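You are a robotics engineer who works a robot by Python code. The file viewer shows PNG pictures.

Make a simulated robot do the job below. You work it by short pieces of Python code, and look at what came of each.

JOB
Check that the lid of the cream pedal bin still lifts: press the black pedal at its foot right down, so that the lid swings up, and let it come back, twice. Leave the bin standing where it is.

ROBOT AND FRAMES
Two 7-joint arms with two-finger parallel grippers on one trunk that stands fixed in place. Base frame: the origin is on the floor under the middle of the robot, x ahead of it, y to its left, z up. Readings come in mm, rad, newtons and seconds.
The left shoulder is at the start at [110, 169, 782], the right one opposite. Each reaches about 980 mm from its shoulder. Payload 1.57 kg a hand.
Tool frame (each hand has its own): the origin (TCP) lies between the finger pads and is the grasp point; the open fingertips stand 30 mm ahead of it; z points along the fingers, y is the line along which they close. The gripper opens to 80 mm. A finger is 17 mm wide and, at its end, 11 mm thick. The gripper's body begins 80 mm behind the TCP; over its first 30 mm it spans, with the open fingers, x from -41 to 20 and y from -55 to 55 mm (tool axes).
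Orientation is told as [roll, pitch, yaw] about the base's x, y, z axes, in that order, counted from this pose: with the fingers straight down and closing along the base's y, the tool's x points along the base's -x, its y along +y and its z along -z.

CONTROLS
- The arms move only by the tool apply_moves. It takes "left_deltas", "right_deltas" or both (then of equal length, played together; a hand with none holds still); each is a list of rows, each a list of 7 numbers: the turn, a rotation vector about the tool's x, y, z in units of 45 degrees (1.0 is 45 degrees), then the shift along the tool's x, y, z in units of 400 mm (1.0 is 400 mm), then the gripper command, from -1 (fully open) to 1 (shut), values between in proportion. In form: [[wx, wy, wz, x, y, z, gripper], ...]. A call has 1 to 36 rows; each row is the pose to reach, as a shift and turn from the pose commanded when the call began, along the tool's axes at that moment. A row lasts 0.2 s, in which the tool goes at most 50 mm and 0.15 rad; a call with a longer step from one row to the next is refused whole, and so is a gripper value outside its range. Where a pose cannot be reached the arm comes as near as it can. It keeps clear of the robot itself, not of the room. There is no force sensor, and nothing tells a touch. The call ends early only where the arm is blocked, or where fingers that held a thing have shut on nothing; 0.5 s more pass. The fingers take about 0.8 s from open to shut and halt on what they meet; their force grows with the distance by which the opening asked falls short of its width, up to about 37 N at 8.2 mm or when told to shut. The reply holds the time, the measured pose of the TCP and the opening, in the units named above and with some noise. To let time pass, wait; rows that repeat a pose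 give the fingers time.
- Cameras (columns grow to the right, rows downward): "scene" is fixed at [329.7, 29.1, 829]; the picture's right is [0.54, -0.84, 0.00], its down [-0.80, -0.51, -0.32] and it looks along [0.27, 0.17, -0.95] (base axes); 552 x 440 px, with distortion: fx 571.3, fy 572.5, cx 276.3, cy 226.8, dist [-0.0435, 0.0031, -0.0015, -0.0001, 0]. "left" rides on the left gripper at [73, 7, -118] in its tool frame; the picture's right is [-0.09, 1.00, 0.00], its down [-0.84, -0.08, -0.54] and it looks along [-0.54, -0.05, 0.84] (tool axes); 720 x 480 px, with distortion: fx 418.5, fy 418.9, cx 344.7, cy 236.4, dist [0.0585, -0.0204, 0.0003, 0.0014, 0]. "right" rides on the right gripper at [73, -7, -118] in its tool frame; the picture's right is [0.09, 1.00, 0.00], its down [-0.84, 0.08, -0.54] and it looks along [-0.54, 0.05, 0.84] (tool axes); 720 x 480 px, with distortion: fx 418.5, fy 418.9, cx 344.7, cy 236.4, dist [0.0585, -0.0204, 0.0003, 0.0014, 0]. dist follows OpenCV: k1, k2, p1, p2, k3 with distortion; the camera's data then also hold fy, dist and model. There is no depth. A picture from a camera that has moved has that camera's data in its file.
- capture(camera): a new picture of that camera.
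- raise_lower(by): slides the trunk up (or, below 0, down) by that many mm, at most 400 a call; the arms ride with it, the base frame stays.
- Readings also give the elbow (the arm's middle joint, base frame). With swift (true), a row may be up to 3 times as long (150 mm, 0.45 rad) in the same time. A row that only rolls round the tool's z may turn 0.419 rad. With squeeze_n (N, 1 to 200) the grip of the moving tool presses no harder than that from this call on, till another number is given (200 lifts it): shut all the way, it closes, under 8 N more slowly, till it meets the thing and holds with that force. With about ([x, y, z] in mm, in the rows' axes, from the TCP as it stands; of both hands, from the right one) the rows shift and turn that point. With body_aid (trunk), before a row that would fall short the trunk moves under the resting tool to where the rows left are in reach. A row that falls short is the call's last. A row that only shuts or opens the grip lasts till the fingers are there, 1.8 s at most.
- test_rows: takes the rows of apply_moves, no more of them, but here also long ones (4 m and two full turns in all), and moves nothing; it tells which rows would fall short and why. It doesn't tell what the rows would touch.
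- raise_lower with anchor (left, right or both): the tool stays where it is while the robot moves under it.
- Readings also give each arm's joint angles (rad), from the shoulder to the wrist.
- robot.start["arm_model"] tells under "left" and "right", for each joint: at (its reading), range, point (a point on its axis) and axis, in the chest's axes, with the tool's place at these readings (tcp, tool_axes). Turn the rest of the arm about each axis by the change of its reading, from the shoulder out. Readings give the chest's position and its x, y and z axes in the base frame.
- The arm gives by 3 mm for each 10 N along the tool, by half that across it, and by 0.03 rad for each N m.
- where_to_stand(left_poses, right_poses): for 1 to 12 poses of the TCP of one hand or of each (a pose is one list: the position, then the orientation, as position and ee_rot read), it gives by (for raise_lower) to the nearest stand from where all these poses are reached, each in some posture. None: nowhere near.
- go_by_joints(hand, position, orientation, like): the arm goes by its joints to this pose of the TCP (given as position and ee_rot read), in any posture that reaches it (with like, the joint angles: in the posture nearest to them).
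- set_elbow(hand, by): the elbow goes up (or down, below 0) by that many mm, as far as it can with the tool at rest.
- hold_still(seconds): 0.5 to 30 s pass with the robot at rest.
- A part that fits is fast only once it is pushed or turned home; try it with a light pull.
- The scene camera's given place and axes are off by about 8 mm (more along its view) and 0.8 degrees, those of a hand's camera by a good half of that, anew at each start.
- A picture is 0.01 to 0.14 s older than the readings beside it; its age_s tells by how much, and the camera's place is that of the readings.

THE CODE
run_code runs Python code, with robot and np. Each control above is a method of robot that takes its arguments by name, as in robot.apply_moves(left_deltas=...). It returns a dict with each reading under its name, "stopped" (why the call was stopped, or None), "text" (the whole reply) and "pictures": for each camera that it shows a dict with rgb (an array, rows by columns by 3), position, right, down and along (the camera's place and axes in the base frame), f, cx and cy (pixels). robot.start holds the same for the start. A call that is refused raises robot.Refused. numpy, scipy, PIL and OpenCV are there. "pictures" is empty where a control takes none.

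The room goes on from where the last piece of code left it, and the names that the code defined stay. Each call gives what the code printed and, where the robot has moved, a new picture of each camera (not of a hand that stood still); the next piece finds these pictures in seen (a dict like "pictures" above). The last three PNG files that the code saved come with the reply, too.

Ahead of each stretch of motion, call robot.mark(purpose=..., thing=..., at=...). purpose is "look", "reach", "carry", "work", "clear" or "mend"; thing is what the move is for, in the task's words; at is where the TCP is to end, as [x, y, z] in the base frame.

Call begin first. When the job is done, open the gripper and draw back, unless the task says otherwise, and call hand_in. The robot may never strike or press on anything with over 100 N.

Request:
begin()

```text
The code runs in /workdir/runs/start0.
t: 0.0
left_position: [405.0, 317.8, 284.9]
left_ee_rot: [-0.001, 0.0, 0.0]
left_finger_gap: 80.0
left_joint angles: [0.48, 0.126, 0.621, 0.592, 1.627, -0.686, 0.393]
left_elbow: [228.0, 392.7, 503.9]
right_position: [628.4, -38.0, 231.8]
right_ee_rot: [0.0, 0.0, 0.001]
right_finger_gap: 79.7
right_joint angles: [-0.148, 0.279, -0.087, 0.298, -0.131, -0.677, 0.22]
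right_elbow: [437.2, -84.3, 457.3]
trunk travel left (down, up): [-96.0, 794.0]
chest position: [1.5, 0.8, 697.0]
chest axes: [[1.0, 0.0, -0.0025], [0.0, 1.0, -0.0008], [0.0025, 0.0008, 1.0]]
at 0 s; pictures: scene, right, left
```

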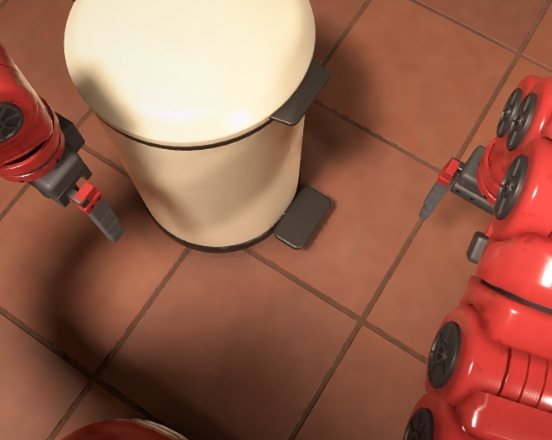

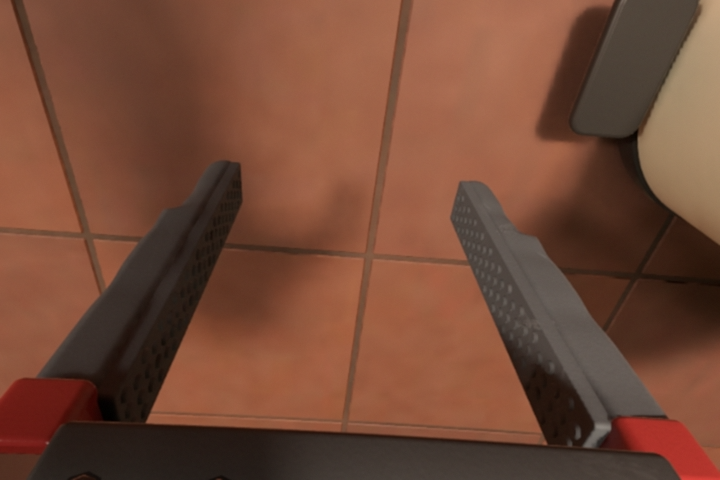

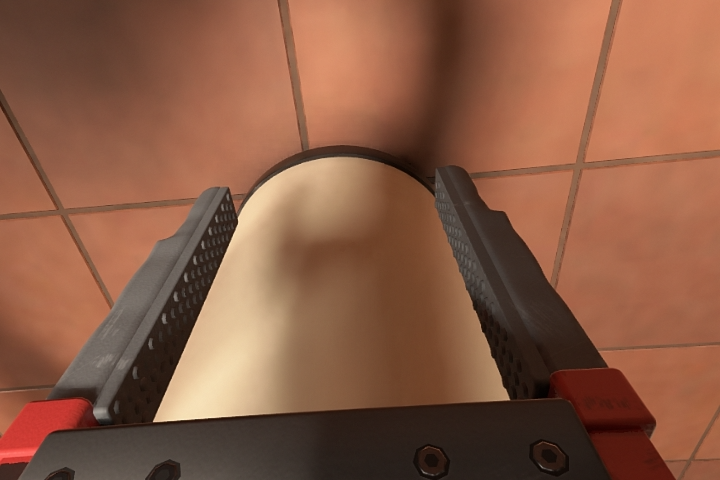

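```python
import cv2, json
from PIL import Image
S=robot.start
print(S.keys())
for k,p in S['pictures'].items():
    print(k,{a:b for a,b in p.items() if a!='rgb'})
print(S['arm_model'])
P0=S['pictures']
Image.fromarray(P0['scene']['rgb']).resize((552*3,440*3),Image.LANCZOS).save('s.png')
Image.fromarray(P0['scene']['rgb'][160:280,240:360]).resize((960,960),Image.BICUBIC).save('s2.png')
Image.fromarray(P0['right']['rgb'][0:260,500:720]).resize((880,1040),Image.BICUBIC).save('r2.png')
```

```text
dict_keys(['stopped', 'text', 't', 'left_position', 'left_ee_rot', 'left_finger_gap', 'left_joint angles', 'left_elbow', 'right_position', 'right_ee_rot', 'right_finger_gap', 'right_joint angles', 'right_elbow', 'trunk travel left (down, up)', 'chest position', 'chest axes', 'pictures', 'arm_model'])
scene {'position': array([329.7,  29.1, 829. ]), 'right': array([ 0.5413, -0.8408,  0.    ]), 'down': array([-0.7977, -0.5135, -0.3162]), 'along': array([ 0.2659,  0.1712, -0.9487]), 'f': 571.3, 'cx': 276.3, 'cy': 226.8, 'fy': 572.5, 'dist': array([-0.0435,  0.0031, -0.0015, -0.0001,  0.    ]), 'model': 'radial', 'age_s': 0.039}
right {'position': array([555. , -44. , 350.5]), 'right': array([-0.0904,  0.9959, -0.0025]), 'down': array([0.8377, 0.0773, 0.5407]), 'along': array([ 0.5387,  0.0468, -0.8412]), 'f': 418.5, 'cx': 344.7, 'cy': 236.4, 'fy': 418.9, 'dist': array([ 0.0585, -0.0204,  0.0003,  0.0014,  0.    ]), 'model': 'radial', 'age_s': 0.051}
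left {'position': array([331.7, 325.8, 400.8]), 'right': array([8.94e-02, 9.96e-01, 7.00e-04]), 'down': array([ 0.8375, -0.0756,  0.5411]), 'along': array([ 0.539 , -0.0478, -0.8409]), 'f': 418.5, 'cx': 344.7, 'cy': 236.4, 'fy': 418.9, 'dist': array([ 0.0585, -0.0204,  0.0003,  0.0014,  0.    ]), 'model': 'radial', 'age_s': 0.034}
{'left': {'at': [0.48014, 0.12479, 0.62046, 0.59167, 1.62682, -0.68679, 0.39305], 'range': [[-2.46091, 2.46091], [-0.41888, 0.64577], [-0.62832, 0.62832], [-0.29671, 0.64577], [-2.86234, 2.86234], [-0.68068, 0.68068], [-3.00197, 3.00197]], 'point': [[108.1, 168.7, 86.0], [127.5, 178.8, -111.9], [146.2, 226.2, -209.0], [224.9, 390.3, -191.6], [271.7, 370.9, -164.4], [402.2, 316.9, -194.1], [402.5, 317.0, -254.1]], 'axis': [[-0.0025, -0.0008, 1.0], [1.3856, -2.6608, 0.0011], [1.6492, 0.8591, 0.7362], [1.8345, -0.5067, -3.5182], [-0.8136, 0.3381, -0.473], [-1.1474, -2.7719, -0.0078], [-0.0041, -0.0011, 1.0]], 'slides': [False, False, False, False, False, False, False], 'tcp': [403.1, 317.2, -409.1], 'tool_axes': [[-1.0, -0.0005, -0.0041], [-0.0005, 1.0, 0.0011], [0.0041, 0.0011, -1.0]]}, 'right': {'at': [-0.1487, 0.27873, -0.08709, 0.29845, -0.13055, -0.67754, 0.22009], 'range': [[-2.46091, 2.46091], [-0.41888, 0.64577], [-0.62832, 0.62832], [-0.29671, 0.64577], [-2.86234, 2.86234], [-0.68068, 0.68068], [-3.00197, 3.00197]], 'point': [[108.1, -170.0, 85.7], [154.3, -163.0, -103.4], [238.2, -145.4, -180.2], [437.6, -81.1, -239.2], [487.8, -69.9, -213.3], [625.7, -39.1, -245.6], [626.0, -39.0, -305.6]], 'axis': [[0.0025, 0.0008, -1.0], [0.4444, -2.9669, -0.0014], [-1.3218, -0.1973, -1.4879], [1.0932, -3.8195, -0.4647], [0.8717, 0.1948, 0.4496], [0.6542, -2.9278, 0.0001], [0.0044, 0.001, -1.0]], 'slides': [False, False, False, False, False, False, False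], 'tcp': [626.7, -38.9, -460.6], 'tool_axes': [[-1.0, 0.0002, -0.0044], [0.0002, 1.0, 0.001], [0.0044, 0.001, -1.0]]}}
at 0 s; pictures: s.png, s2.png, r2.png
```

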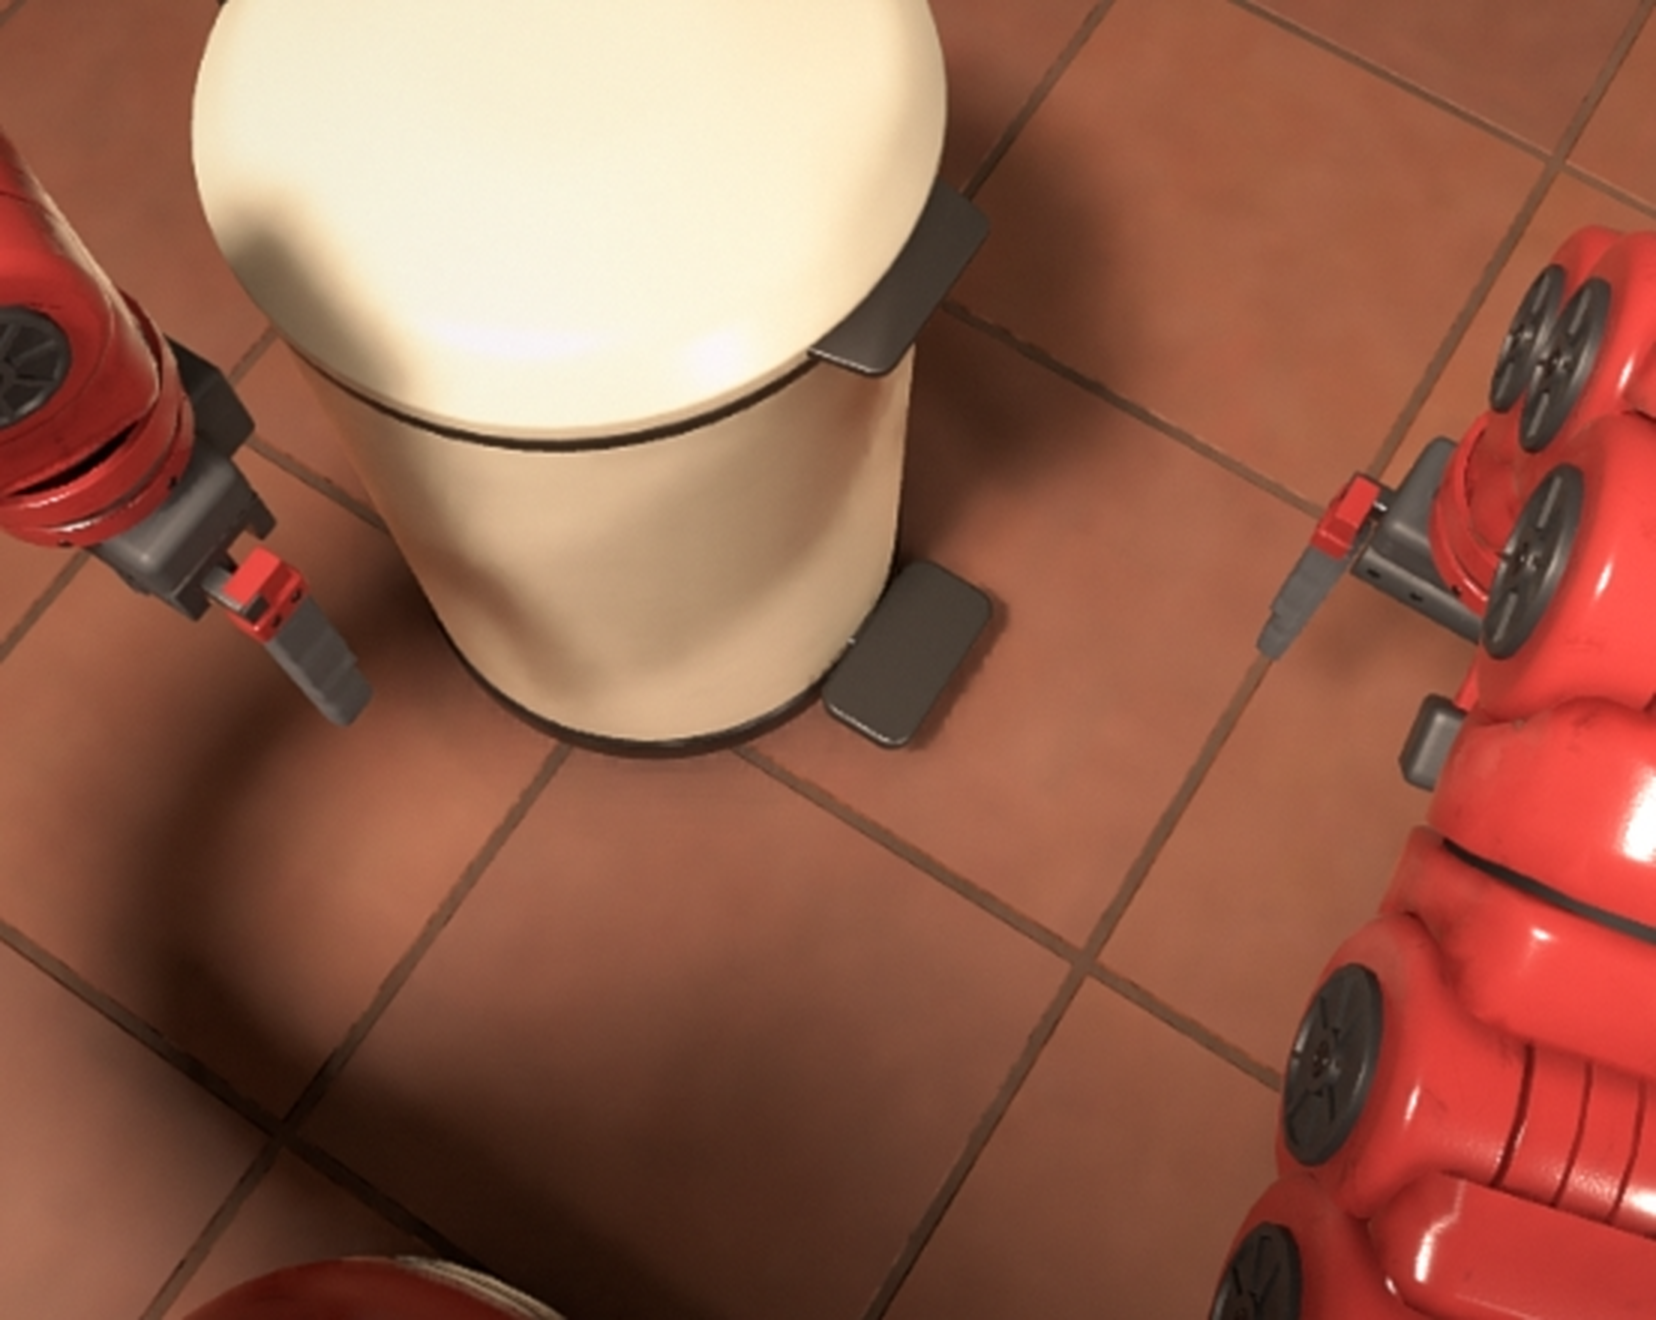

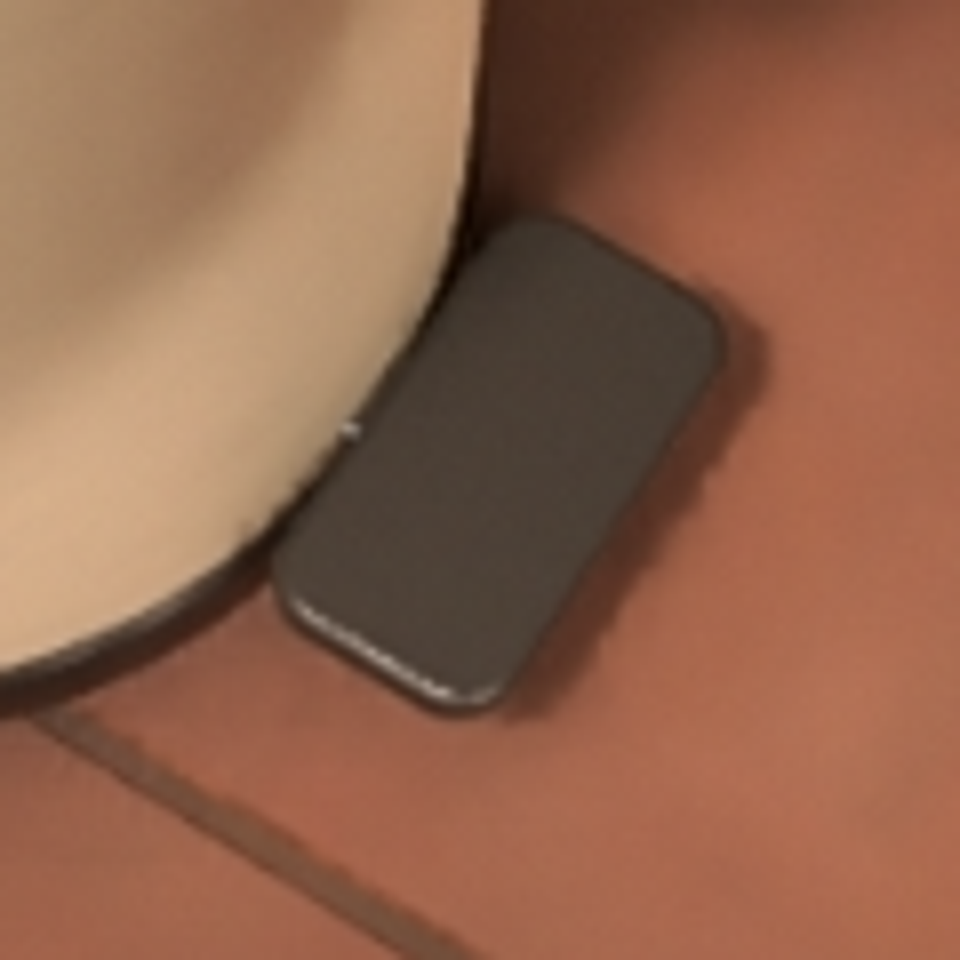

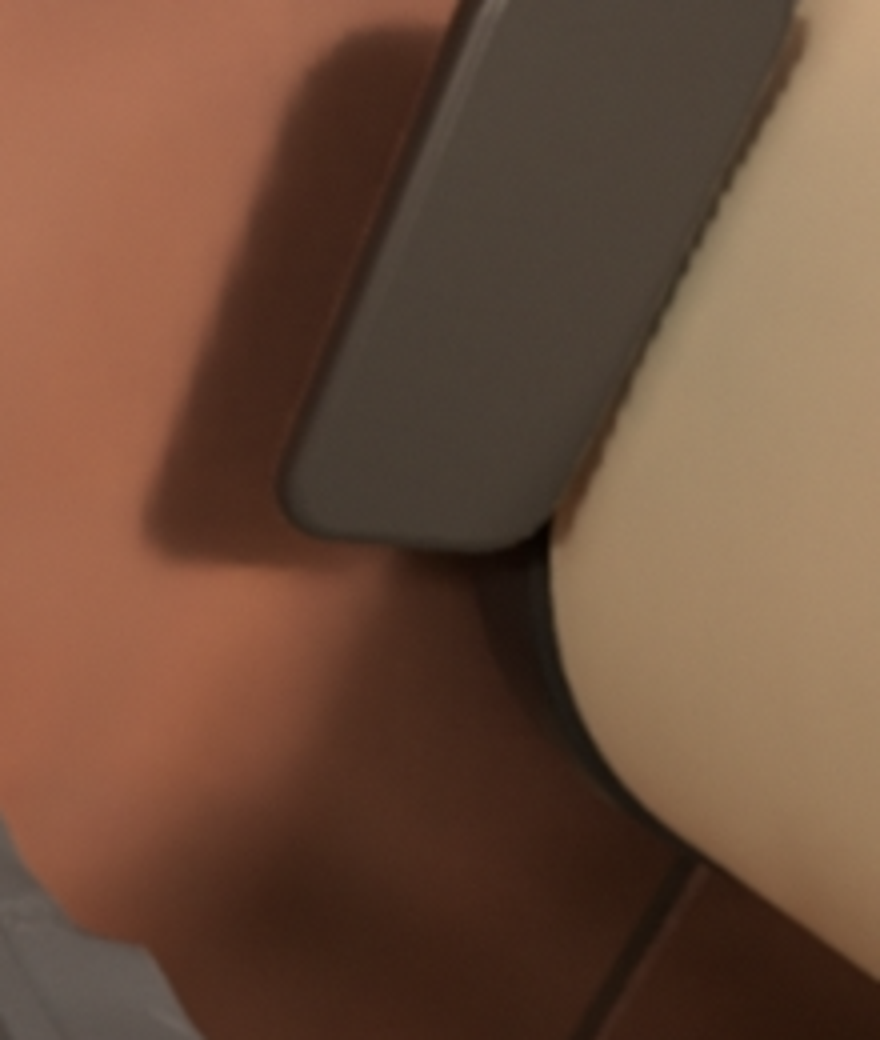

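```python
def K(p): return np.array([[p['f'],0,p['cx']],[0,p['fy'],p['cy']],[0,0,1.]])
def ray(p,u,v):
    x,y=cv2.undistortPoints(np.array([[[u,v]]],float),K(p),np.array(p['dist']))[0,0]
    d=x*p['right']+y*p['down']+p['along']; return np.array(p['position']),d/np.linalg.norm(d)
def onz(p,u,v,z=0):
    o,d=ray(p,u,v); return o+d*(z-o[2])/d[2]
def proj(p,X):
    X=np.atleast_2d(X)-p['position']; R=np.array([p['right'],p['down'],p['along']])
    return cv2.projectPoints(X@R.T,np.zeros(3),np.zeros(3),K(p),np.array(p['dist']))[0][:,0]
def tri(*obs):
    A=np.zeros((3,3));b=np.zeros(3);rs=[ray(*o) for o in obs]
    for o,d in rs:
        M=np.eye(3)-np.outer(d,d);A+=M;b+=M@o
    X=np.linalg.solve(A,b)
    return X,[np.linalg.norm(np.cross(X-o,d)) for o,d in rs]
np.set_printoptions(precision=1,suppress=True)
sc,rc,lc=P0['scene'],P0['right'],P0['left']
print('tile crossings scene')
for u,v in [(1083,965),(283,1135),(1558,160),(1345,520)]: print(onz(sc,u/3-.33,v/3-.33))
print('right')
for u,v in [(369,256),(87,235),(637,275),(345,428)]: print(onz(rc,u,v))
print('left')
for u,v in [(62,211),(580,165)]: print(onz(lc,u,v))
for z in (20,30,40,50):
    print('z',z)
    print(' scene',[onz(sc,240+u/8-.44,160+v/8-.44,z) for u,v in [(520,190),(742,320),(478,728),(255,598)]])
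    print(' right',[onz(rc,500+u/4-.375,v/4-.375,z) for u,v in [(268,532),(530,555),(470,0),(795,0)]])
print('foot',[onz(sc,u/3,v/3,0) for u,v in [(480,690),(560,742),(650,758),(740,745),(810,705)]])
print('foot l',[onz(lc,u,v,0) for u,v in [(245,195),(280,161),(340,145),(400,158),(432,185)]])
```

```text
tile crossings scene
[506.8  -2.7   0. ]
[232.7 273.7   0. ]
[1052.8   -2.6    0. ]
[784.8  -1.7   0. ]
right
[800.9   2.5   0. ]
[ 801. -276.    0.]
[798.7 278.9   0. ]
[1093.9    4.3    0. ]
left
[528.9   3.    0. ]
[524.6 547.1   0. ]
z 20
 scene [array([638.8, 176.6,  20. ]), array([639. , 127.2,  20. ]), array([543.8, 126.7,  20. ]), array([542.7, 174.8,  20. ])]
 right [array([652.7, 141.3,  20. ]), array([653.2, 193.8,  20. ]), array([561.7, 139.3,  20. ]), array([557.7, 192.3,  20. ])]
z 30
 scene [array([635. , 174.8,  30. ]), array([635.2, 125.9,  30. ]), array([541.2, 125.5,  30. ]), array([540., 173.,  30.])]
 right [array([649.7, 135.7,  30. ]), array([650.2, 186.6,  30. ]), array([561.5, 133.7,  30. ]), array([557.7, 185.2,  30. ])]
z 40
 scene [array([631.1, 173. ,  40. ]), array([631.3, 124.7,  40. ]), array([538.5, 124.3,  40. ]), array([537.4, 171.2,  40. ])]
 right [array([646.7, 130.1,  40. ]), array([647.2, 179.4,  40. ]), array([561.2, 128.2,  40. ]), array([557.6, 178. ,  40. ])]
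z 50
 scene [array([627.3, 171.1,  50. ]), array([627.5, 123.5,  50. ]), array([535.9, 123.1,  50. ]), array([534.8, 169.4,  50. ])]
 right [array([643.8, 124.5,  50. ]), array([644.3, 172.2,  50. ]), array([561. , 122.6,  50. ]), array([557.5, 170.9,  50. ])]
foot [array([461.4, 325.4,   0. ]), array([461.1, 275. ,   0. ]), array([478.9, 232.1,   0. ]), array([509. , 197.8,   0. ]), array([545.8, 179.7,   0. ])]
foot l [array([526.7, 201.7,   0. ]), array([491.8, 245.5,  -0. ]), array([480.4, 308. ,   0. ]), array([499.6, 367.3,   0. ]), array([532.9, 400.2,   0. ])]
at 0 s; pictures: none, as the robot has not moved
```

```python
from scipy.spatial.transform import Rotation as Rot
from scipy.optimize import least_squares
from scipy.ndimage import map_coordinates, gaussian_filter
def linepts(p,a,b,n=14,w=7):
    im=p['rgb'].astype(float); g=gaussian_filter(im[...,0],0.8)
    a=np.array(a,float);b=np.array(b,float);t=(b-a)/np.linalg.norm(b-a);nn=np.array([-t[1],t[0]]);out=[]
    for s in np.linspace(0,1,n):
        c=a+s*(b-a);ks=np.arange(-w,w+.01,.25)
        pr=np.mean([map_coordinates(g,[(c+t*j)[1]+ks*nn[1],(c+t*j)[0]+ks*nn[0]],order=1,mode='nearest') for j in (-2,-1,0,1,2)],0)
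        bg=np.linspace(pr[:4].mean(),pr[-4:].mean(),len(ks));d=bg-pr;d=np.clip(d-d.max()*.5,0,None)
        out.append(c+nn*(d@ks)/d.sum())
    return np.array(out)
# (cam, axis, index, a, b): x lines index 0 ~525, y lines index 0 ~0
L=[('scene','y',0,(294,434),(416,228)),('scene','y',0,(462,150),(548,4)),
('scene','x',0,(252,253),(420,359)),('scene','x',0,(88,152),(122,172)),('scene','x',1,(325,106),(432,168)),
('scene','y',1,(52,435),(184,253)),('scene','y',1,(328,58),(367,4)),('scene','x',2,(420,4),(545,67)),('scene','x',-1,(3,313),(85,372)),
('right','y',0,(405,5),(347,415)),('right','x',1,(3,231),(130,239)),('right','x',1,(235,246),(462,262)),('right','y',-1,(19,5),(100,283)),('right','y',1,(668,221),(612,320)),('right','x',1,(575,271),(700,280)),('right','x',2,(370,424),(535,434)),
('left','y',0,(3,100),(106,296)),('left','x',0,(3,217),(185,202)),('left','x',0,(480,174),(715,154)),('left','y',1,(284,4),(303,140)),('left','y',2,(615,4),(558,275))]
LP=[(c,ax,i,linepts(P0[c],a,b,w=6 if c=='scene' else 10)) for c,ax,i,a,b in L]
def adj(p,v):
    q=dict(p);R=Rot.from_rotvec(v[3:6]).as_matrix()
    q['position']=p['position']+v[:3]
    for k in('right','down','along'):q[k]=R@p[k]
    return q
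names=['scene','right','left']
def res(v):
    C={n:adj(P0[n],v[6*i:6*i+6]) for i,n in enumerate(names)}
    x0,y0,s,th=v[18:22];r=[]
    for c,ax,i,pts in LP:
        W=np.array([onz(C[c],*q) for q in pts])[:,:2]-[x0,y0]
        n=np.array([np.cos(th),np.sin(th)]) if ax=='x' else np.array([-np.sin(th),np.cos(th)])
        r+=list((W@n-i*s)/1.0)
    for i,n in enumerate(names):
        k=1 if n=='scene' else .55
        r+=list(v[6*i:6*i+3]/(6*k))+list(v[6*i+3:6*i+6]/(0.01*k))
    return np.array(r)
f=least_squares(res,np.r_[np.zeros(18),525,0,275,0],loss='soft_l1',x_scale=np.r_[([1]*3+[.002]*3)*3,1,1,1,.002])
print(np.round(f.x,4).tolist(),np.std(f.fun))
C={n:adj(P0[n],f.x[6*i:6*i+6]) for i,n in enumerate(names)}
cal=f.x.copy()
sc,rc,lc=C['scene'],C['right'],C['left']
for z in (30,35,40,45,50):
    print('z',z)
    print(' scene',[onz(sc,240+u/8-.44,160+v/8-.44,z) for u,v in [(520,190),(742,320),(478,728),(255,598)]])
    print(' right',[onz(rc,500+u/4-.375,v/4-.375,z) for u,v in [(268,532),(530,555),(470,0),(795,0)]])
F=np.array([onz(sc,u/3-.33,v/3-.33,0) for u,v in [(480,690),(560,742),(650,758),(740,745),(810,705)]]+[onz(lc,u,v,0) for u,v in [(245,195),(280,161),(340,145),(400,158),(432,185)]])
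g=least_squares(lambda c:np.linalg.norm(F[:,:2]-c[:2],axis=1)-c[2],[600,300,120]);print(g.x,g.fun)
for z in (280,300,320,340,360):
    Fl=np.array([onz(sc,u/3-.33,v/3-.33,z) for u,v in [(215,15),(192,130),(225,265),(330,372),(440,424),(560,440),(700,412),(800,362),(935,180),(947,95),(925,5)]])
    h=least_squares(lambda c:np.linalg.norm(Fl[:,:2]-c[:2],axis=1)-c[2],[600,300,120]);print(z,h.x,np.std(h.fun),[onz(sc,u/3,v/3,z) for u,v in [(885,378),(995,220)]])
```

```text
[-0.9367, 2.3919, -18.8227, 0.0023, -0.0172, -0.0001, 15.1148, -2.6097, -0.376, 0.0114, 0.0561, 0.004, -6.5176, 1.5123, -2.9573, -0.0031, 0.003, -0.0102, 517.362, 2.1269, 269.9785, -0.0003] 1.1578786779517003
z 30
 scene [array([642.4, 176.5,  30. ]), array([642.6, 128.5,  30. ]), array([549.7, 127.8,  30. ]), array([548.6, 174.5,  30. ])]
 right [array([645.3, 135.3,  30. ]), array([645.7, 186.1,  30. ]), array([557.8, 135.8,  30. ]), array([553.8, 188.1,  30. ])]
z 35
 scene [array([640.4, 175.6,  35. ]), array([640.6, 127.9,  35. ]), array([548.3, 127.2,  35. ]), array([547.2, 173.6,  35. ])]
 right [array([644.1, 132.5,  35. ]), array([644.5, 182.5,  35. ]), array([558. , 132.9,  35. ]), array([554.1, 184.4,  35. ])]
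z 40
 scene [array([638.4, 174.7,  40. ]), array([638.5, 127.2,  40. ]), array([546.9, 126.6,  40. ]), array([545.8, 172.7,  40. ])]
 right [array([642.9, 129.6,  40. ]), array([643.4, 178.9,  40. ]), array([558.2, 130.1,  40. ]), array([554.3, 180.8,  40. ])]
z 45
 scene [array([636.4, 173.7,  45. ]), array([636.5, 126.6,  45. ]), array([545.5, 126. ,  45. ]), array([544.4, 171.8,  45. ])]
 right [array([641.8, 126.8,  45. ]), array([642.2, 175.2,  45. ]), array([558.4, 127.2,  45. ]), array([554.6, 177.1,  45. ])]
z 50
 scene [array([634.4, 172.8,  50. ]), array([634.5, 126. ,  50. ]), array([544.1, 125.4,  50. ]), array([543. , 170.8,  50. ])]
 right [array([640.6, 123.9,  50. ]), array([641. , 171.6,  50. ]), array([558.6, 124.4,  50. ]), array([554.8, 173.4,  50. ])]
[591.  297.2 121.1] [ 1.   0.2 -0.8  0.3 -0.3  0.8 -0.2 -1.   0.2 -0.2]
280 [628.3 335.6 141.4] 0.9599523628703253 [array([592. , 172.9, 280. ]), array([668.7, 173.9, 280. ])]
300 [617.  324.1 136. ] 0.9237398573691634 [array([582.1, 167.6, 300. ]), array([655.9, 168.5, 300. ])]
320 [605.7 312.7 130.7] 0.8875273518679855 [array([572.1, 162.3, 320. ]), array([643.1, 163.2, 320. ])]
340 [594.4 301.2 125.4] 0.8513148463668094 [array([562.2, 156.9, 340. ]), array([630.3, 157.8, 340. ])]
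360 [583.1 289.7 120. ] 0.8151023408656329 [array([552.3, 151.6, 360. ]), array([617.4, 152.4, 360. ])]
at 0 s; pictures: none, as the robot has not moved
```

```python
LP=[l for l in LP if not(l[0]=='right' and l[1]=='x' and l[2]==2)]
LP.append(('right','x',2,linepts(P0['right'],(165,414),(530,433),w=5)))
f=least_squares(res,np.r_[np.zeros(18),525,0,275,0],loss='soft_l1',x_scale=np.r_[([1]*3+[.002]*3)*3,1,1,1,.002])
print(np.round(f.x,4).tolist(),np.std(f.fun))
print([ (l[:3],round(float(np.abs(f.fun[14*i:14*i+14]).mean()),1)) for i,l in enumerate(LP)])
C={n:adj(P0[n],f.x[6*i:6*i+6]) for i,n in enumerate(names)}
cal=f.x.copy()
sc,rc,lc=C['scene'],C['right'],C['left']
for z in (35,40,45,50):
    print('z',z)
    print(' scene',[onz(sc,240+u/8-.44,160+v/8-.44,z) for u,v in [(520,190),(742,320),(478,728),(255,598)]])
    print(' right',[onz(rc,500+u/4-.375,v/4-.375,z) for u,v in [(275,532),(530,555),(480,0),(795,0)]])
F=np.array([onz(sc,u/3-.33,v/3-.33,0) for u,v in [(480,690),(560,742),(650,758),(740,745),(810,705)]]+[onz(lc,u,v,0) for u,v in [(245,195),(280,161),(340,145),(400,158),(432,185)]])
g=least_squares(lambda c:np.linalg.norm(F[:,:2]-c[:2],axis=1)-c[2],[600,300,120]);print(g.x,g.fun)
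R0=np.diag([-1.,1,-1])
def Rof(e): return Rot.from_euler('xyz',e).as_matrix()@R0
def eof(R): return Rot.from_matrix(R@R0.T).as_euler('xyz')
for e in ([0.35,0,0],[0.45,0,0],[0.4,-0.2,0],[0.4,-0.35,0],[0,-0.5,0.8],[0,-0.45,1.57]):
    print(e,Rof(e)[:,2].round(2).tolist(),robot.where_to_stand(right_poses=[[598,130,100]+e,[598,130,30]+e]))
```

```text
[3.8867, -0.1683, -8.5876, 0.0021, -0.0173, 0.0034, 1.3707, -2.3373, -5.1442, 0.0044, 0.0, 0.0026, -3.0825, 2.4327, 1.8741, -0.0031, 0.0019, -0.0067, 524.7971, -0.3701, 273.4058, 0.0032] 0.5671481198280653
[(('scene', 'y', 0), 0.5), (('scene', 'y', 0), 0.2), (('scene', 'x', 0), 0.2), (('scene', 'x', 0), 0.2), (('scene', 'x', 1), 0.4), (('scene', 'y', 1), 0.8), (('scene', 'y', 1), 0.5), (('scene', 'x', 2), 0.2), (('scene', 'x', -1), 0.3), (('right', 'y', 0), 0.3), (('right', 'x', 1), 0.1), (('right', 'x', 1), 0.3), (('right', 'y', -1), 0.3), (('right', 'y', 1), 0.3), (('right', 'x', 1), 0.8), (('left', 'y', 0), 0.3), (('left', 'x', 0), 0.2), (('left', 'x', 0), 0.2), (('left', 'y', 1), 0.1), (('left', 'y', 2), 0.5), (('right', 'x', 2), 0.2)]
z 35
 scene [array([648.9, 175.8,  35. ]), array([649.3, 127.5,  35. ]), array([555.8, 126.5,  35. ]), array([554.5, 173.5,  35. ])]
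 right [array([647.7, 131. ,  35. ]), array([648.3, 179.3,  35. ]), array([562.1, 129.1,  35. ]), array([558.4, 177.6,  35. ])]
z 40
 scene [array([646.9, 174.9,  40. ]), array([647.3, 126.8,  40. ]), array([554.4, 125.9,  40. ]), array([553.1, 172.5,  40. ])]
 right [array([646.3, 128.1,  40. ]), array([646.8, 175.6,  40. ]), array([562. , 126.3,  40. ]), array([558.3, 174. ,  40. ])]
z 45
 scene [array([644.9, 174. ,  45. ]), array([645.2, 126.2,  45. ]), array([553. , 125.2,  45. ]), array([551.7, 171.6,  45. ])]
 right [array([644.8, 125.3,  45. ]), array([645.3, 172. ,  45. ]), array([561.9, 123.4,  45. ]), array([558.3, 170.4,  45. ])]
z 50
 scene [array([642.9, 173. ,  50. ]), array([643.2, 125.6,  50. ]), array([551.6, 124.6,  50. ]), array([550.3, 170.7,  50. ])]
 right [array([643.3, 122.4,  50. ]), array([643.8, 168.4,  50. ]), array([561.8, 120.6,  50. ]), array([558.3, 166.8,  50. ])]
[598.3 298.7 122.6] [ 1.1  0.2 -0.8  0.3 -0.3  0.8 -0.2 -1.   0.2 -0.2]
[0.35, 0, 0] [0.0, 0.34, -0.94] {'stopped': None, 'text': 'by: None', 'by': None, 'pictures': {}}
[0.45, 0, 0] [0.0, 0.43, -0.9] {'stopped': None, 'text': 'by: None', 'by': None, 'pictures': {}}
[0.4, -0.2, 0] [0.18, 0.39, -0.9] {'stopped': None, 'text': 'by: None', 'by': None, 'pictures': {}}
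[0.4, -0.35, 0] [0.32, 0.39, -0.87] {'stopped': None, 'text': 'by: None', 'by': None, 'pictures': {}}
[0, -0.5, 0.8] [0.33, 0.34, -0.88] {'stopped': None, 'text': 'by: None', 'by': None, 'pictures': {}}
[0, -0.45, 1.57] [0.0, 0.43, -0.9] {'stopped': None, 'text': 'by: None', 'by': None, 'pictures': {}}
at 0 s; pictures: scene
```

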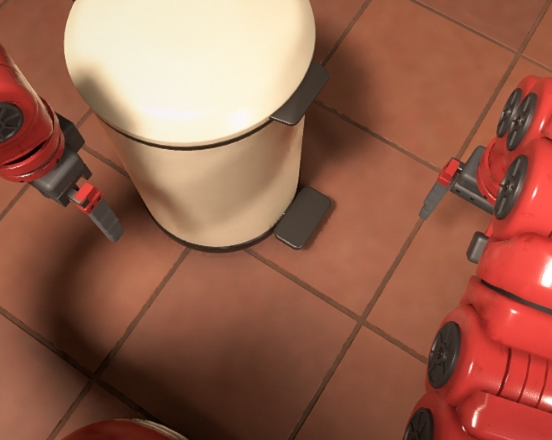

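```python
AM=S['arm_model']
CA=np.array(S['chest axes']).T; CP=np.array(S['chest position'])
def fk(hand,q,dz=0,pts=False):
    m=AM[hand];R=np.eye(3);t=np.zeros(3);P=[]
    for i in range(7):
        p=np.array(m['point'][i]);P.append(R@p+t)
        Ri=Rot.from_rotvec(np.array(m['axis'][i])*(q[i]-m['at'][i])).as_matrix()
        t=t+R@(p-Ri@p);R=R@Ri
    X=CA@(R@np.array(m['tcp'])+t)+CP+[0,0,dz];Rt=CA@R@np.array(m['tool_axes']).T
    if pts:return X,Rt,np.array(P)@CA.T+CP+[0,0,dz]
    return X,Rt
print(fk('right',S['right_joint angles'],pts=True))
def ik(hand,X,zdir=None,Rt=None,dz=0,q0=None,wo=200):
    m=AM[hand];lo,hi=np.array(m['range']).T
    q0=np.clip(m['at'] if q0 is None else q0,lo+1e-3,hi-1e-3)
    def r(q):
        x,R=fk(hand,q,dz)
        o=(R[:,2]-zdir) if zdir is not None else Rot.from_matrix(R@Rt.T).as_rotvec()
        return np.r_[x-X,wo*o,.3*(q-q0)]
    s=least_squares(r,q0,bounds=(lo,hi));return s.x,np.linalg.norm(s.fun[:3]),np.linalg.norm(s.fun[3:6])/wo
for zd in ([0,.34,-.94],[.2,.39,-.9],[.32,.39,-.87],[.45,.45,-.77],[.55,.45,-.7],[.3,.55,-.78]):
    zd=np.array(zd)/np.linalg.norm(zd)
    for dz in (0,-50,-95):
        q,e1,e2=ik('right',np.array([598,145,15])-30*zd,zd,dz=dz)
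        print(zd.round(2).tolist(),dz,q.round(2).tolist(),round(e1,1),round(e2,3))
for z in (150,100,70,50):
    print(z,[robot.where_to_stand(right_poses=[[590,132,z]+e])['by'] for e in ([0.35,0,0],[0.4,-0.35,0],[0,-0.5,0.8],[0,-0.7,0.8])])
```

```text
(array([627.4, -39. , 234.9]), array([[-1.,  0.,  0.],
       [ 0.,  1., -0.],
       [-0., -0., -1.]]), array([[ 109.8, -169.1,  782.6],
       [ 155.5, -162.3,  593.3],
       [ 239.3, -144.8,  516.4],
       [ 438.7,  -80.7,  457. ],
       [ 489. ,  -69.5,  482.7],
       [ 626.8,  -38.9,  449.9],
       [ 627. ,  -38.9,  389.9]]))
[0.0, 0.34, -0.94] 0 [-0.39, 0.2, -0.01, 0.2, 0.27, -0.36, -0.77] 60.0 0.188
[0.0, 0.34, -0.94] -50 [-0.38, 0.23, -0.01, 0.2, 0.29, -0.41, -0.82] 37.8 0.139
[0.0, 0.34, -0.94] -95 [-0.38, 0.26, -0.01, 0.19, 0.3, -0.45, -1.47] 22.1 0.091
[0.2, 0.39, -0.9] 0 [-0.4, 0.19, -0.01, 0.2, 0.27, -0.31, -1.06] 43.0 0.102
[0.2, 0.39, -0.9] -50 [-0.39, 0.22, -0.01, 0.2, 0.29, -0.35, -0.43] 17.5 0.052
[0.2, 0.39, -0.9] -95 [-0.32, 0.24, -0.06, 0.2, 0.22, -0.4, 0.22] 0.0 0.0
[0.32, 0.39, -0.87] 0 [-0.43, 0.18, -0.01, 0.2, 0.23, -0.27, 0.24] 34.4 0.062
[0.32, 0.39, -0.87] -50 [-0.42, 0.21, -0.01, 0.2, 0.25, -0.31, -0.69] 6.2 0.015
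[0.32, 0.39, -0.87] -95 [-0.21, 0.16, -0.2, 0.32, -0.08, -0.44, 0.22] 0.0 0.0
[0.45, 0.45, -0.77] 0 [-0.41, 0.16, -0.01, 0.2, 0.3, -0.21, 0.51] 28.1 0.038
[0.45, 0.45, -0.77] -50 [-0.2, 0.15, -0.16, 0.23, 0.07, -0.27, 0.22] 0.0 0.0
[0.45, 0.45, -0.77] -95 [-0.2, 0.11, -0.21, 0.37, -0.05, -0.4, 0.22] 0.0 0.0
[0.55, 0.45, -0.7] 0 [-0.45, 0.14, -0.01, 0.2, 0.25, -0.16, 0.14] 26.0 0.033
[0.55, 0.45, -0.7] -50 [-0.19, 0.12, -0.18, 0.27, 0.01, -0.24, 0.22] 0.0 0.0
[0.55, 0.45, -0.7] -95 [-0.22, 0.08, -0.21, 0.39, -0.06, -0.36, 0.22] 0.0 0.0
[0.3, 0.55, -0.78] 0 [-0.31, 0.16, -0.01, 0.2, 0.51, -0.26, 0.19] 39.2 0.088
[0.3, 0.55, -0.78] -50 [-0.29, 0.19, -0.01, 0.19, 0.56, -0.29, -0.21] 10.8 0.029
[0.3, 0.55, -0.78] -95 [-0.03, 0.15, -0.22, 0.28, 0.13, -0.4, 0.22] 0.0 0.0
150 [0.0, 0.0, 0.0, 100.0]
100 [0.0, 0.0, 0.0, 0.0]
70 [None, 0.0, 0.0, 0.0]
50 [None, 0.0, 0.0, 0.0]
at 0 s; pictures: scene
```

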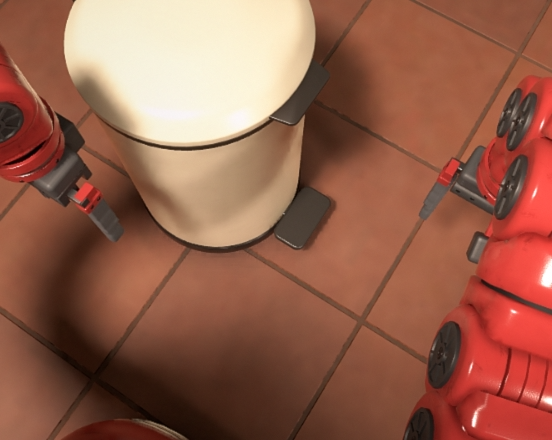

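```python
def rows_from(p0,Rc,poses,g):
    gs=g if hasattr(g,'__len__') else [g]*len(poses)
    return [list(map(float,np.r_[Rot.from_matrix(Rc.T@R).as_rotvec()/(np.pi/4),Rc.T@(p-p0)/400,gg])) for (p,R),gg in zip(poses,gs)]
p0=np.array(S['right_position']);Rc=Rof(S['right_ee_rot'])
def tcp_for(c,R): return np.array(c,float)-R@np.array([7.,0,30])
for e in ([0,-0.6,0.9],[0,-0.65,0.85],[0,-0.7,0.8]):
    R=Rof(e)
    poses=[(tcp_for([598,147,z],R),R) for z in (70,43,30,20,12,5,0)]
    print(e,poses[-1][0])
    print(robot.test_rows(right_deltas=rows_from(p0,Rc,poses,1))['text'])
    print([robot.where_to_stand(right_poses=[list(p)+e])['by'] for p,_ in poses])
    for dz in (0,-30,-60,-90):
        q,e1,e2=ik('right',poses[-2][0],Rt=R,dz=dz);print(dz,q.round(2).tolist(),round(e1,1),round(e2,3))
```

```text
[0, -0.6, 0.9] [591.1 138.3  28.7]
every row is in reach
[0.0, 0.0, 0.0, 0.0, 0.0, None, None]
0 [-0.41, 0.17, -0.01, 0.2, 0.29, -0.24, -0.62] 40.8 0.066
-30 [-0.4, 0.18, -0.01, 0.2, 0.31, -0.26, -0.64] 22.1 0.042
-60 [-0.39, 0.2, -0.01, 0.2, 0.33, -0.29, -0.65] 5.2 0.012
-90 [-0.27, 0.16, -0.12, 0.3, 0.11, -0.4, -0.59] 0.0 0.0
[0, -0.65, 0.85] [589.7 137.5  28.1]
every row is in reach
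[0.0, 0.0, 0.0, 0.0, 0.0, 0.0, None]
0 [-0.41, 0.16, -0.01, 0.2, 0.3, -0.22, -0.59] 38.3 0.056
-30 [-0.4, 0.18, -0.01, 0.2, 0.33, -0.24, -0.61] 18.9 0.032
-60 [-0.39, 0.19, -0.01, 0.2, 0.35, -0.27, -0.63] 1.2 0.002
-90 [-0.31, 0.14, -0.09, 0.33, 0.14, -0.39, -0.53] 0.0 0.0
[0, -0.7, 0.8] [588.3 137.   27.5]
every row is in reach
[0.0, 0.0, 0.0, 0.0, 0.0, 0.0, None]
0 [-0.42, 0.16, -0.01, 0.2, 0.3, -0.2, -0.55] 36.2 0.048
-30 [-0.4, 0.17, -0.01, 0.2, 0.34, -0.22, -0.58] 16.2 0.025
-60 [-0.27, 0.16, -0.1, 0.24, 0.17, -0.27, -0.57] 0.0 0.0
-90 [-0.34, 0.12, -0.08, 0.35, 0.16, -0.38, -0.47] 0.0 0.0
at 0 s; pictures: scene
```

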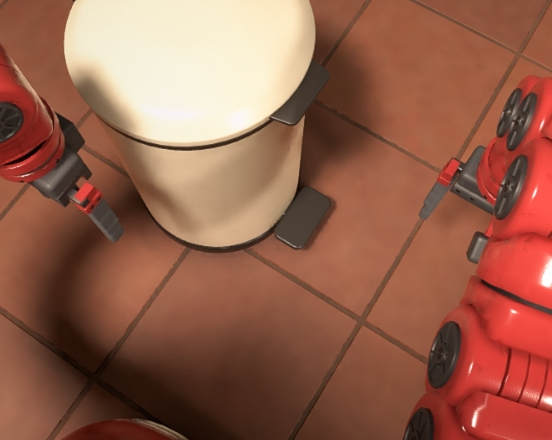

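```python
from scipy.spatial.transform import Slerp
E=[0,-0.65,0.85];RP=Rof(E)
def ease(n): 
    s=np.arange(1,n+1)/n;return 3*s**2-2*s**3
def path(pa,Ra,pb,Rb,n,bow=0):
    sl=Slerp([0,1],Rot.from_matrix([Ra,Rb]))
    return [(pa+(pb-pa)*s+np.array([0,0,bow*4*s*(1-s)]),sl(min(s,1)).as_matrix()) for s in ease(n)]
cur=[p0,Rc]
def go(poses,g=1,**kw):
    r=robot.apply_moves(right_deltas=rows_from(cur[0],cur[1],poses,g),**kw)
    cur[0],cur[1]=poses[-1];print(r['text']);print('cmd',cur[0]);return r
hov=tcp_for([598,147,66],RP)
robot.mark(purpose='reach',thing='black pedal',at=hov.tolist())
r1=go(path(p0,Rc,hov,RP,12,bow=12))
```

```text
t: 3.8
left_position: [405.3, 318.1, 284.6]
left_ee_rot: [-0.003, 0.002, 0.0]
left_finger_gap: 80.0
left_joint angles: [0.476, 0.124, 0.621, 0.59, 1.625, -0.688, 0.389]
left_elbow: [226.6, 391.7, 504.4]
right_position: [588.3, 136.7, 94.9]
right_ee_rot: [0.0, -0.644, 0.849]
right_finger_gap: 0.0
right_joint angles: [-0.29, 0.14, -0.106, 0.265, 0.143, -0.307, -0.583]
right_elbow: [319.3, -56.7, 334.1]
right joints allow a turn about the tool's z of: [3.665, -2.618]
trunk travel left (down, up): [-96.0, 794.0]
chest position: [1.2, 0.9, 697.0]
chest axes: [[1.0, 0.0, -0.0021], [0.0, 1.0, -0.001], [0.0021, 0.001, 1.0]]
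cmd [589.7 137.5  94.1]
at 4 s; pictures: scene, right
```

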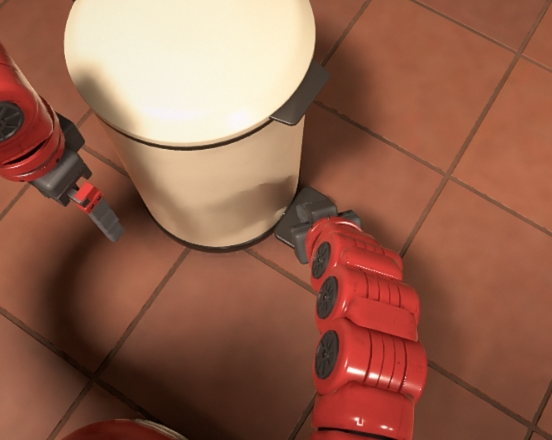

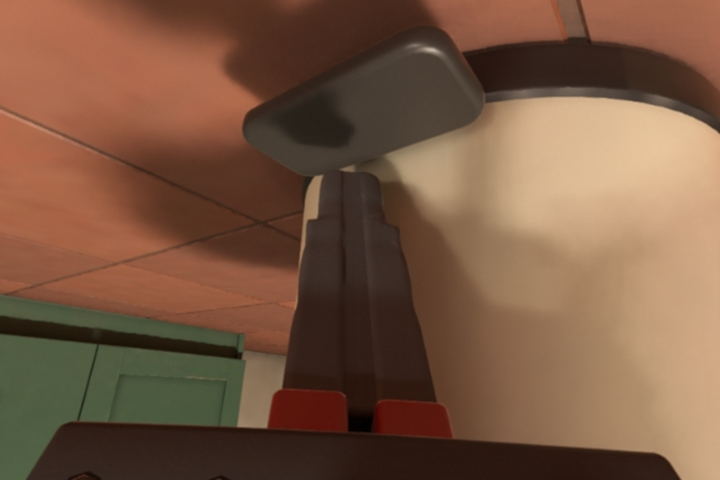

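```python
P1={k:dict(v) for k,v in seen.items()}
def adjhand(p):
    B0=np.array([P0['right'][k] for k in('right','down','along')]);B=np.array([p[k] for k in('right','down','along')])
    T=B.T@B0;return adj(p,np.r_[T@cal[6:9],T@cal[9:12]])
for nm,p in(('raw',P1['right']),('adj',adjhand(P1['right']))):
    print(nm,p['position'])
    for z in (35,40,45): print(z,[onz(p,*q,z) for q in [(236,118),(435,20),(493,112),(312,184)]])
    tp=np.array(r1['right_position']);Rm=Rof(r1['right_ee_rot'])
    print('tip',proj(p,[tp+Rm@[8.5,y,30] for y in(-11,0,11)]),'tile',onz(p,262,223))
im=cv2.resize(P1['right']['rgb'][0:260,200:540],None,fx=3,fy=3,interpolation=cv2.INTER_CUBIC)
im=np.clip(im*1.5,0,255).astype(np.uint8)
for p,col in((P1['right'],(0,255,0)),(adjhand(P1['right']),(0,200,255))):
    Q=(proj(p,[[557,126,42],[646,127,42],[646,174,42],[557,173,42]])-[200,0])*3
    cv2.polylines(im,[Q.astype(np.int32)],True,col,1)
    cv2.circle(im,tuple(((proj(p,[597,146,42])[0]-[200,0])*3).astype(int).tolist()),5,col,-1)
Image.fromarray(im).save('r2.png')
```

```text
raw [509.6  37.1 144.9]
35 [array([646.4, 128.5,  35. ]), array([552.8, 130.2,  35. ]), array([553.1, 184. ,  35. ]), array([658.7, 193. ,  35. ])]
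40 [array([640.2, 124.4,  40. ]), array([550.8, 126. ,  40. ]), array([551.1, 177.3,  40. ]), array([651.9, 185.9,  40. ])]
45 [array([634. , 120.2,  45. ]), array([548.8, 121.8,  45. ]), array([549.1, 170.6,  45. ]), array([645.2, 178.8,  45. ])]
tip [[317.8 163.4]
 [347.1 165.9]
 [376.3 168.5]] tile [800.7 278.4   0. ]
adj [514.1  38.7 141.6]
35 [array([646.2, 128.1,  35. ]), array([555.4, 129.4,  35. ]), array([555.5, 181.7,  35. ]), array([657.9, 190.7,  35. ])]
40 [array([640. , 123.9,  40. ]), array([553.5, 125.2,  40. ]), array([553.6, 175. ,  40. ]), array([651.2, 183.6,  40. ])]
45 [array([633.8, 119.7,  45. ]), array([551.6, 120.9,  45. ]), array([551.6, 168.3,  45. ]), array([644.4, 176.5,  45. ])]
tip [[321.5 165.8]
 [351.8 168.5]
 [381.8 171.1]] tile [797.  275.9   0. ]
at 4 s; pictures: r2.png
```

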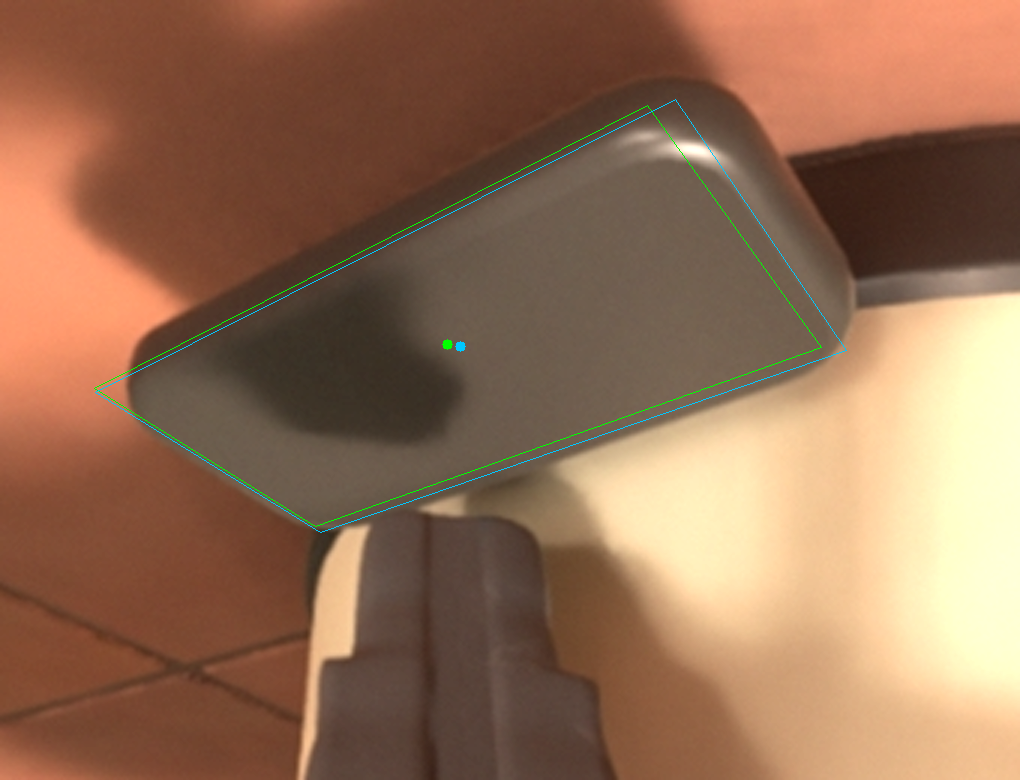

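```python
dn=tcp_for([599,146,19],RP)
robot.mark(purpose='work',thing='black pedal',at=dn.tolist())
r2=go(path(cur[0],RP,dn,RP,9))
```

```text
t: 6.0
left_position: [404.6, 317.9, 284.7]
left_ee_rot: [-0.003, 0.002, 0.0]
left_finger_gap: 80.0
left_joint angles: [0.478, 0.124, 0.62, 0.592, 1.625, -0.688, 0.393]
left_elbow: [225.6, 391.1, 505.3]
right_position: [591.5, 137.4, 54.4]
right_ee_rot: [0.001, -0.655, 0.85]
right_finger_gap: 0.0
right_joint angles: [-0.257, 0.175, -0.106, 0.175, 0.222, -0.222, -0.677]
right_elbow: [332.0, -57.3, 332.3]
right joints allow a turn about the tool's z of: [3.665, -2.269]
trunk travel left (down, up): [-96.0, 794.0]
chest position: [1.6, 1.6, 696.4]
chest axes: [[1.0, 0.0002, -0.0012], [-0.0002, 1.0, -0.0008], [0.0012, 0.0008, 1.0]]
cmd [590.7 136.5  47.1]
at 6 s; pictures: scene, right
```

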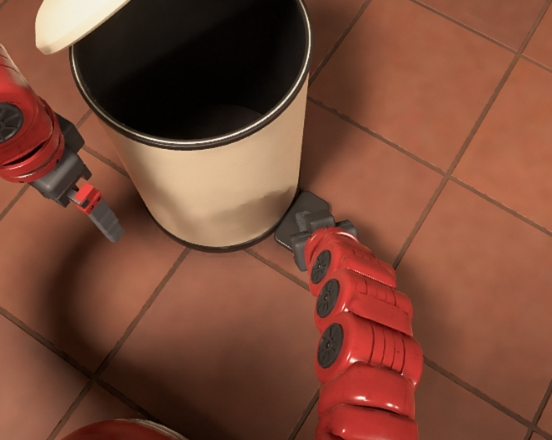

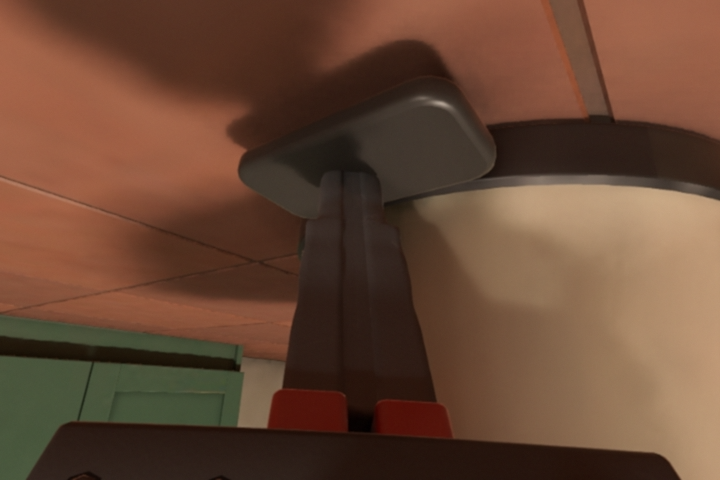

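```python
P2={k:dict(v) for k,v in seen.items()}
print(fk('right',r1['right_joint angles'])[0],fk('right',r2['right_joint angles'])[0])
im=cv2.resize(P2['scene']['rgb'][:280,:360],None,fx=4,fy=4,interpolation=cv2.INTER_CUBIC)
th=np.linspace(0,2*np.pi,120)
rim=[(71,50),(85,98),(130,135),(180,146),(235,135),(285,100),(311,45),(305,8)]
for z in (310,320,330,340):
    Fl=np.array([onz(sc,u,v,z) for u,v in rim]);h=least_squares(lambda c:np.linalg.norm(Fl[:,:2]-c[:2],axis=1)-c[2],[600,300,120]);print(z,h.x)
for a,col in((50,(255,0,0)),(60,(0,255,0)),(70,(0,128,255)),(80,(255,0,255))):
    a=np.radians(a);d=130-125*np.sin(th)
    X=np.c_[599+125*np.cos(th),429-d*np.cos(a),338+d*np.sin(a)]
    Q=proj(sc,X[d<200])*4+1.5
    for q in Q: cv2.circle(im,(int(q[0]),int(q[1])),2,col,-1)
Image.fromarray(im).save('s.png')
d=np.abs(P2['scene']['rgb'].astype(int)-P1['scene']['rgb']).clip(0,63)*4
Image.fromarray(d.astype(np.uint8)).resize((1104,880)).save('d.png')
print(robot.test_rows(right_deltas=rows_from(cur[0],RP,[(cur[0]-[0,0,k],RP) for k in (2,4,8,15)],1))['text'])
p=adjhand(P2['right'])
for z in (15,20,25,30): print(z,[onz(p,*q,z) for q in [(230,158),(446,70),(505,165),(312,224)]])
```

```text
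[567.2 136.   79.8] [563.4 135.   70.7]
310 [616.3 317.6 129.2]
320 [610.8 311.9 126.7]
330 [605.2 306.3 124.1]
340 [599.7 300.6 121.6]
every row is in reach
15 [array([647.1, 127.8,  15. ]), array([554.2, 129.1,  15. ]), array([556.8, 190.1,  15. ]), array([666.2, 200.7,  15. ])]
20 [array([639.4, 122.5,  20. ]), array([551.9, 123.8,  20. ]), array([554.4, 181.1,  20. ]), array([657.4, 191.1,  20. ])]
25 [array([631.7, 117.2,  25. ]), array([549.7, 118.4,  25. ]), array([552. , 172.2,  25. ]), array([648.6, 181.6,  25. ])]
30 [array([624., 112.,  30.]), array([547.4, 113.1,  30. ]), array([549.6, 163.3,  30. ]), array([639.8, 172. ,  30. ])]
at 6 s; pictures: scene, s.png, d.png
```

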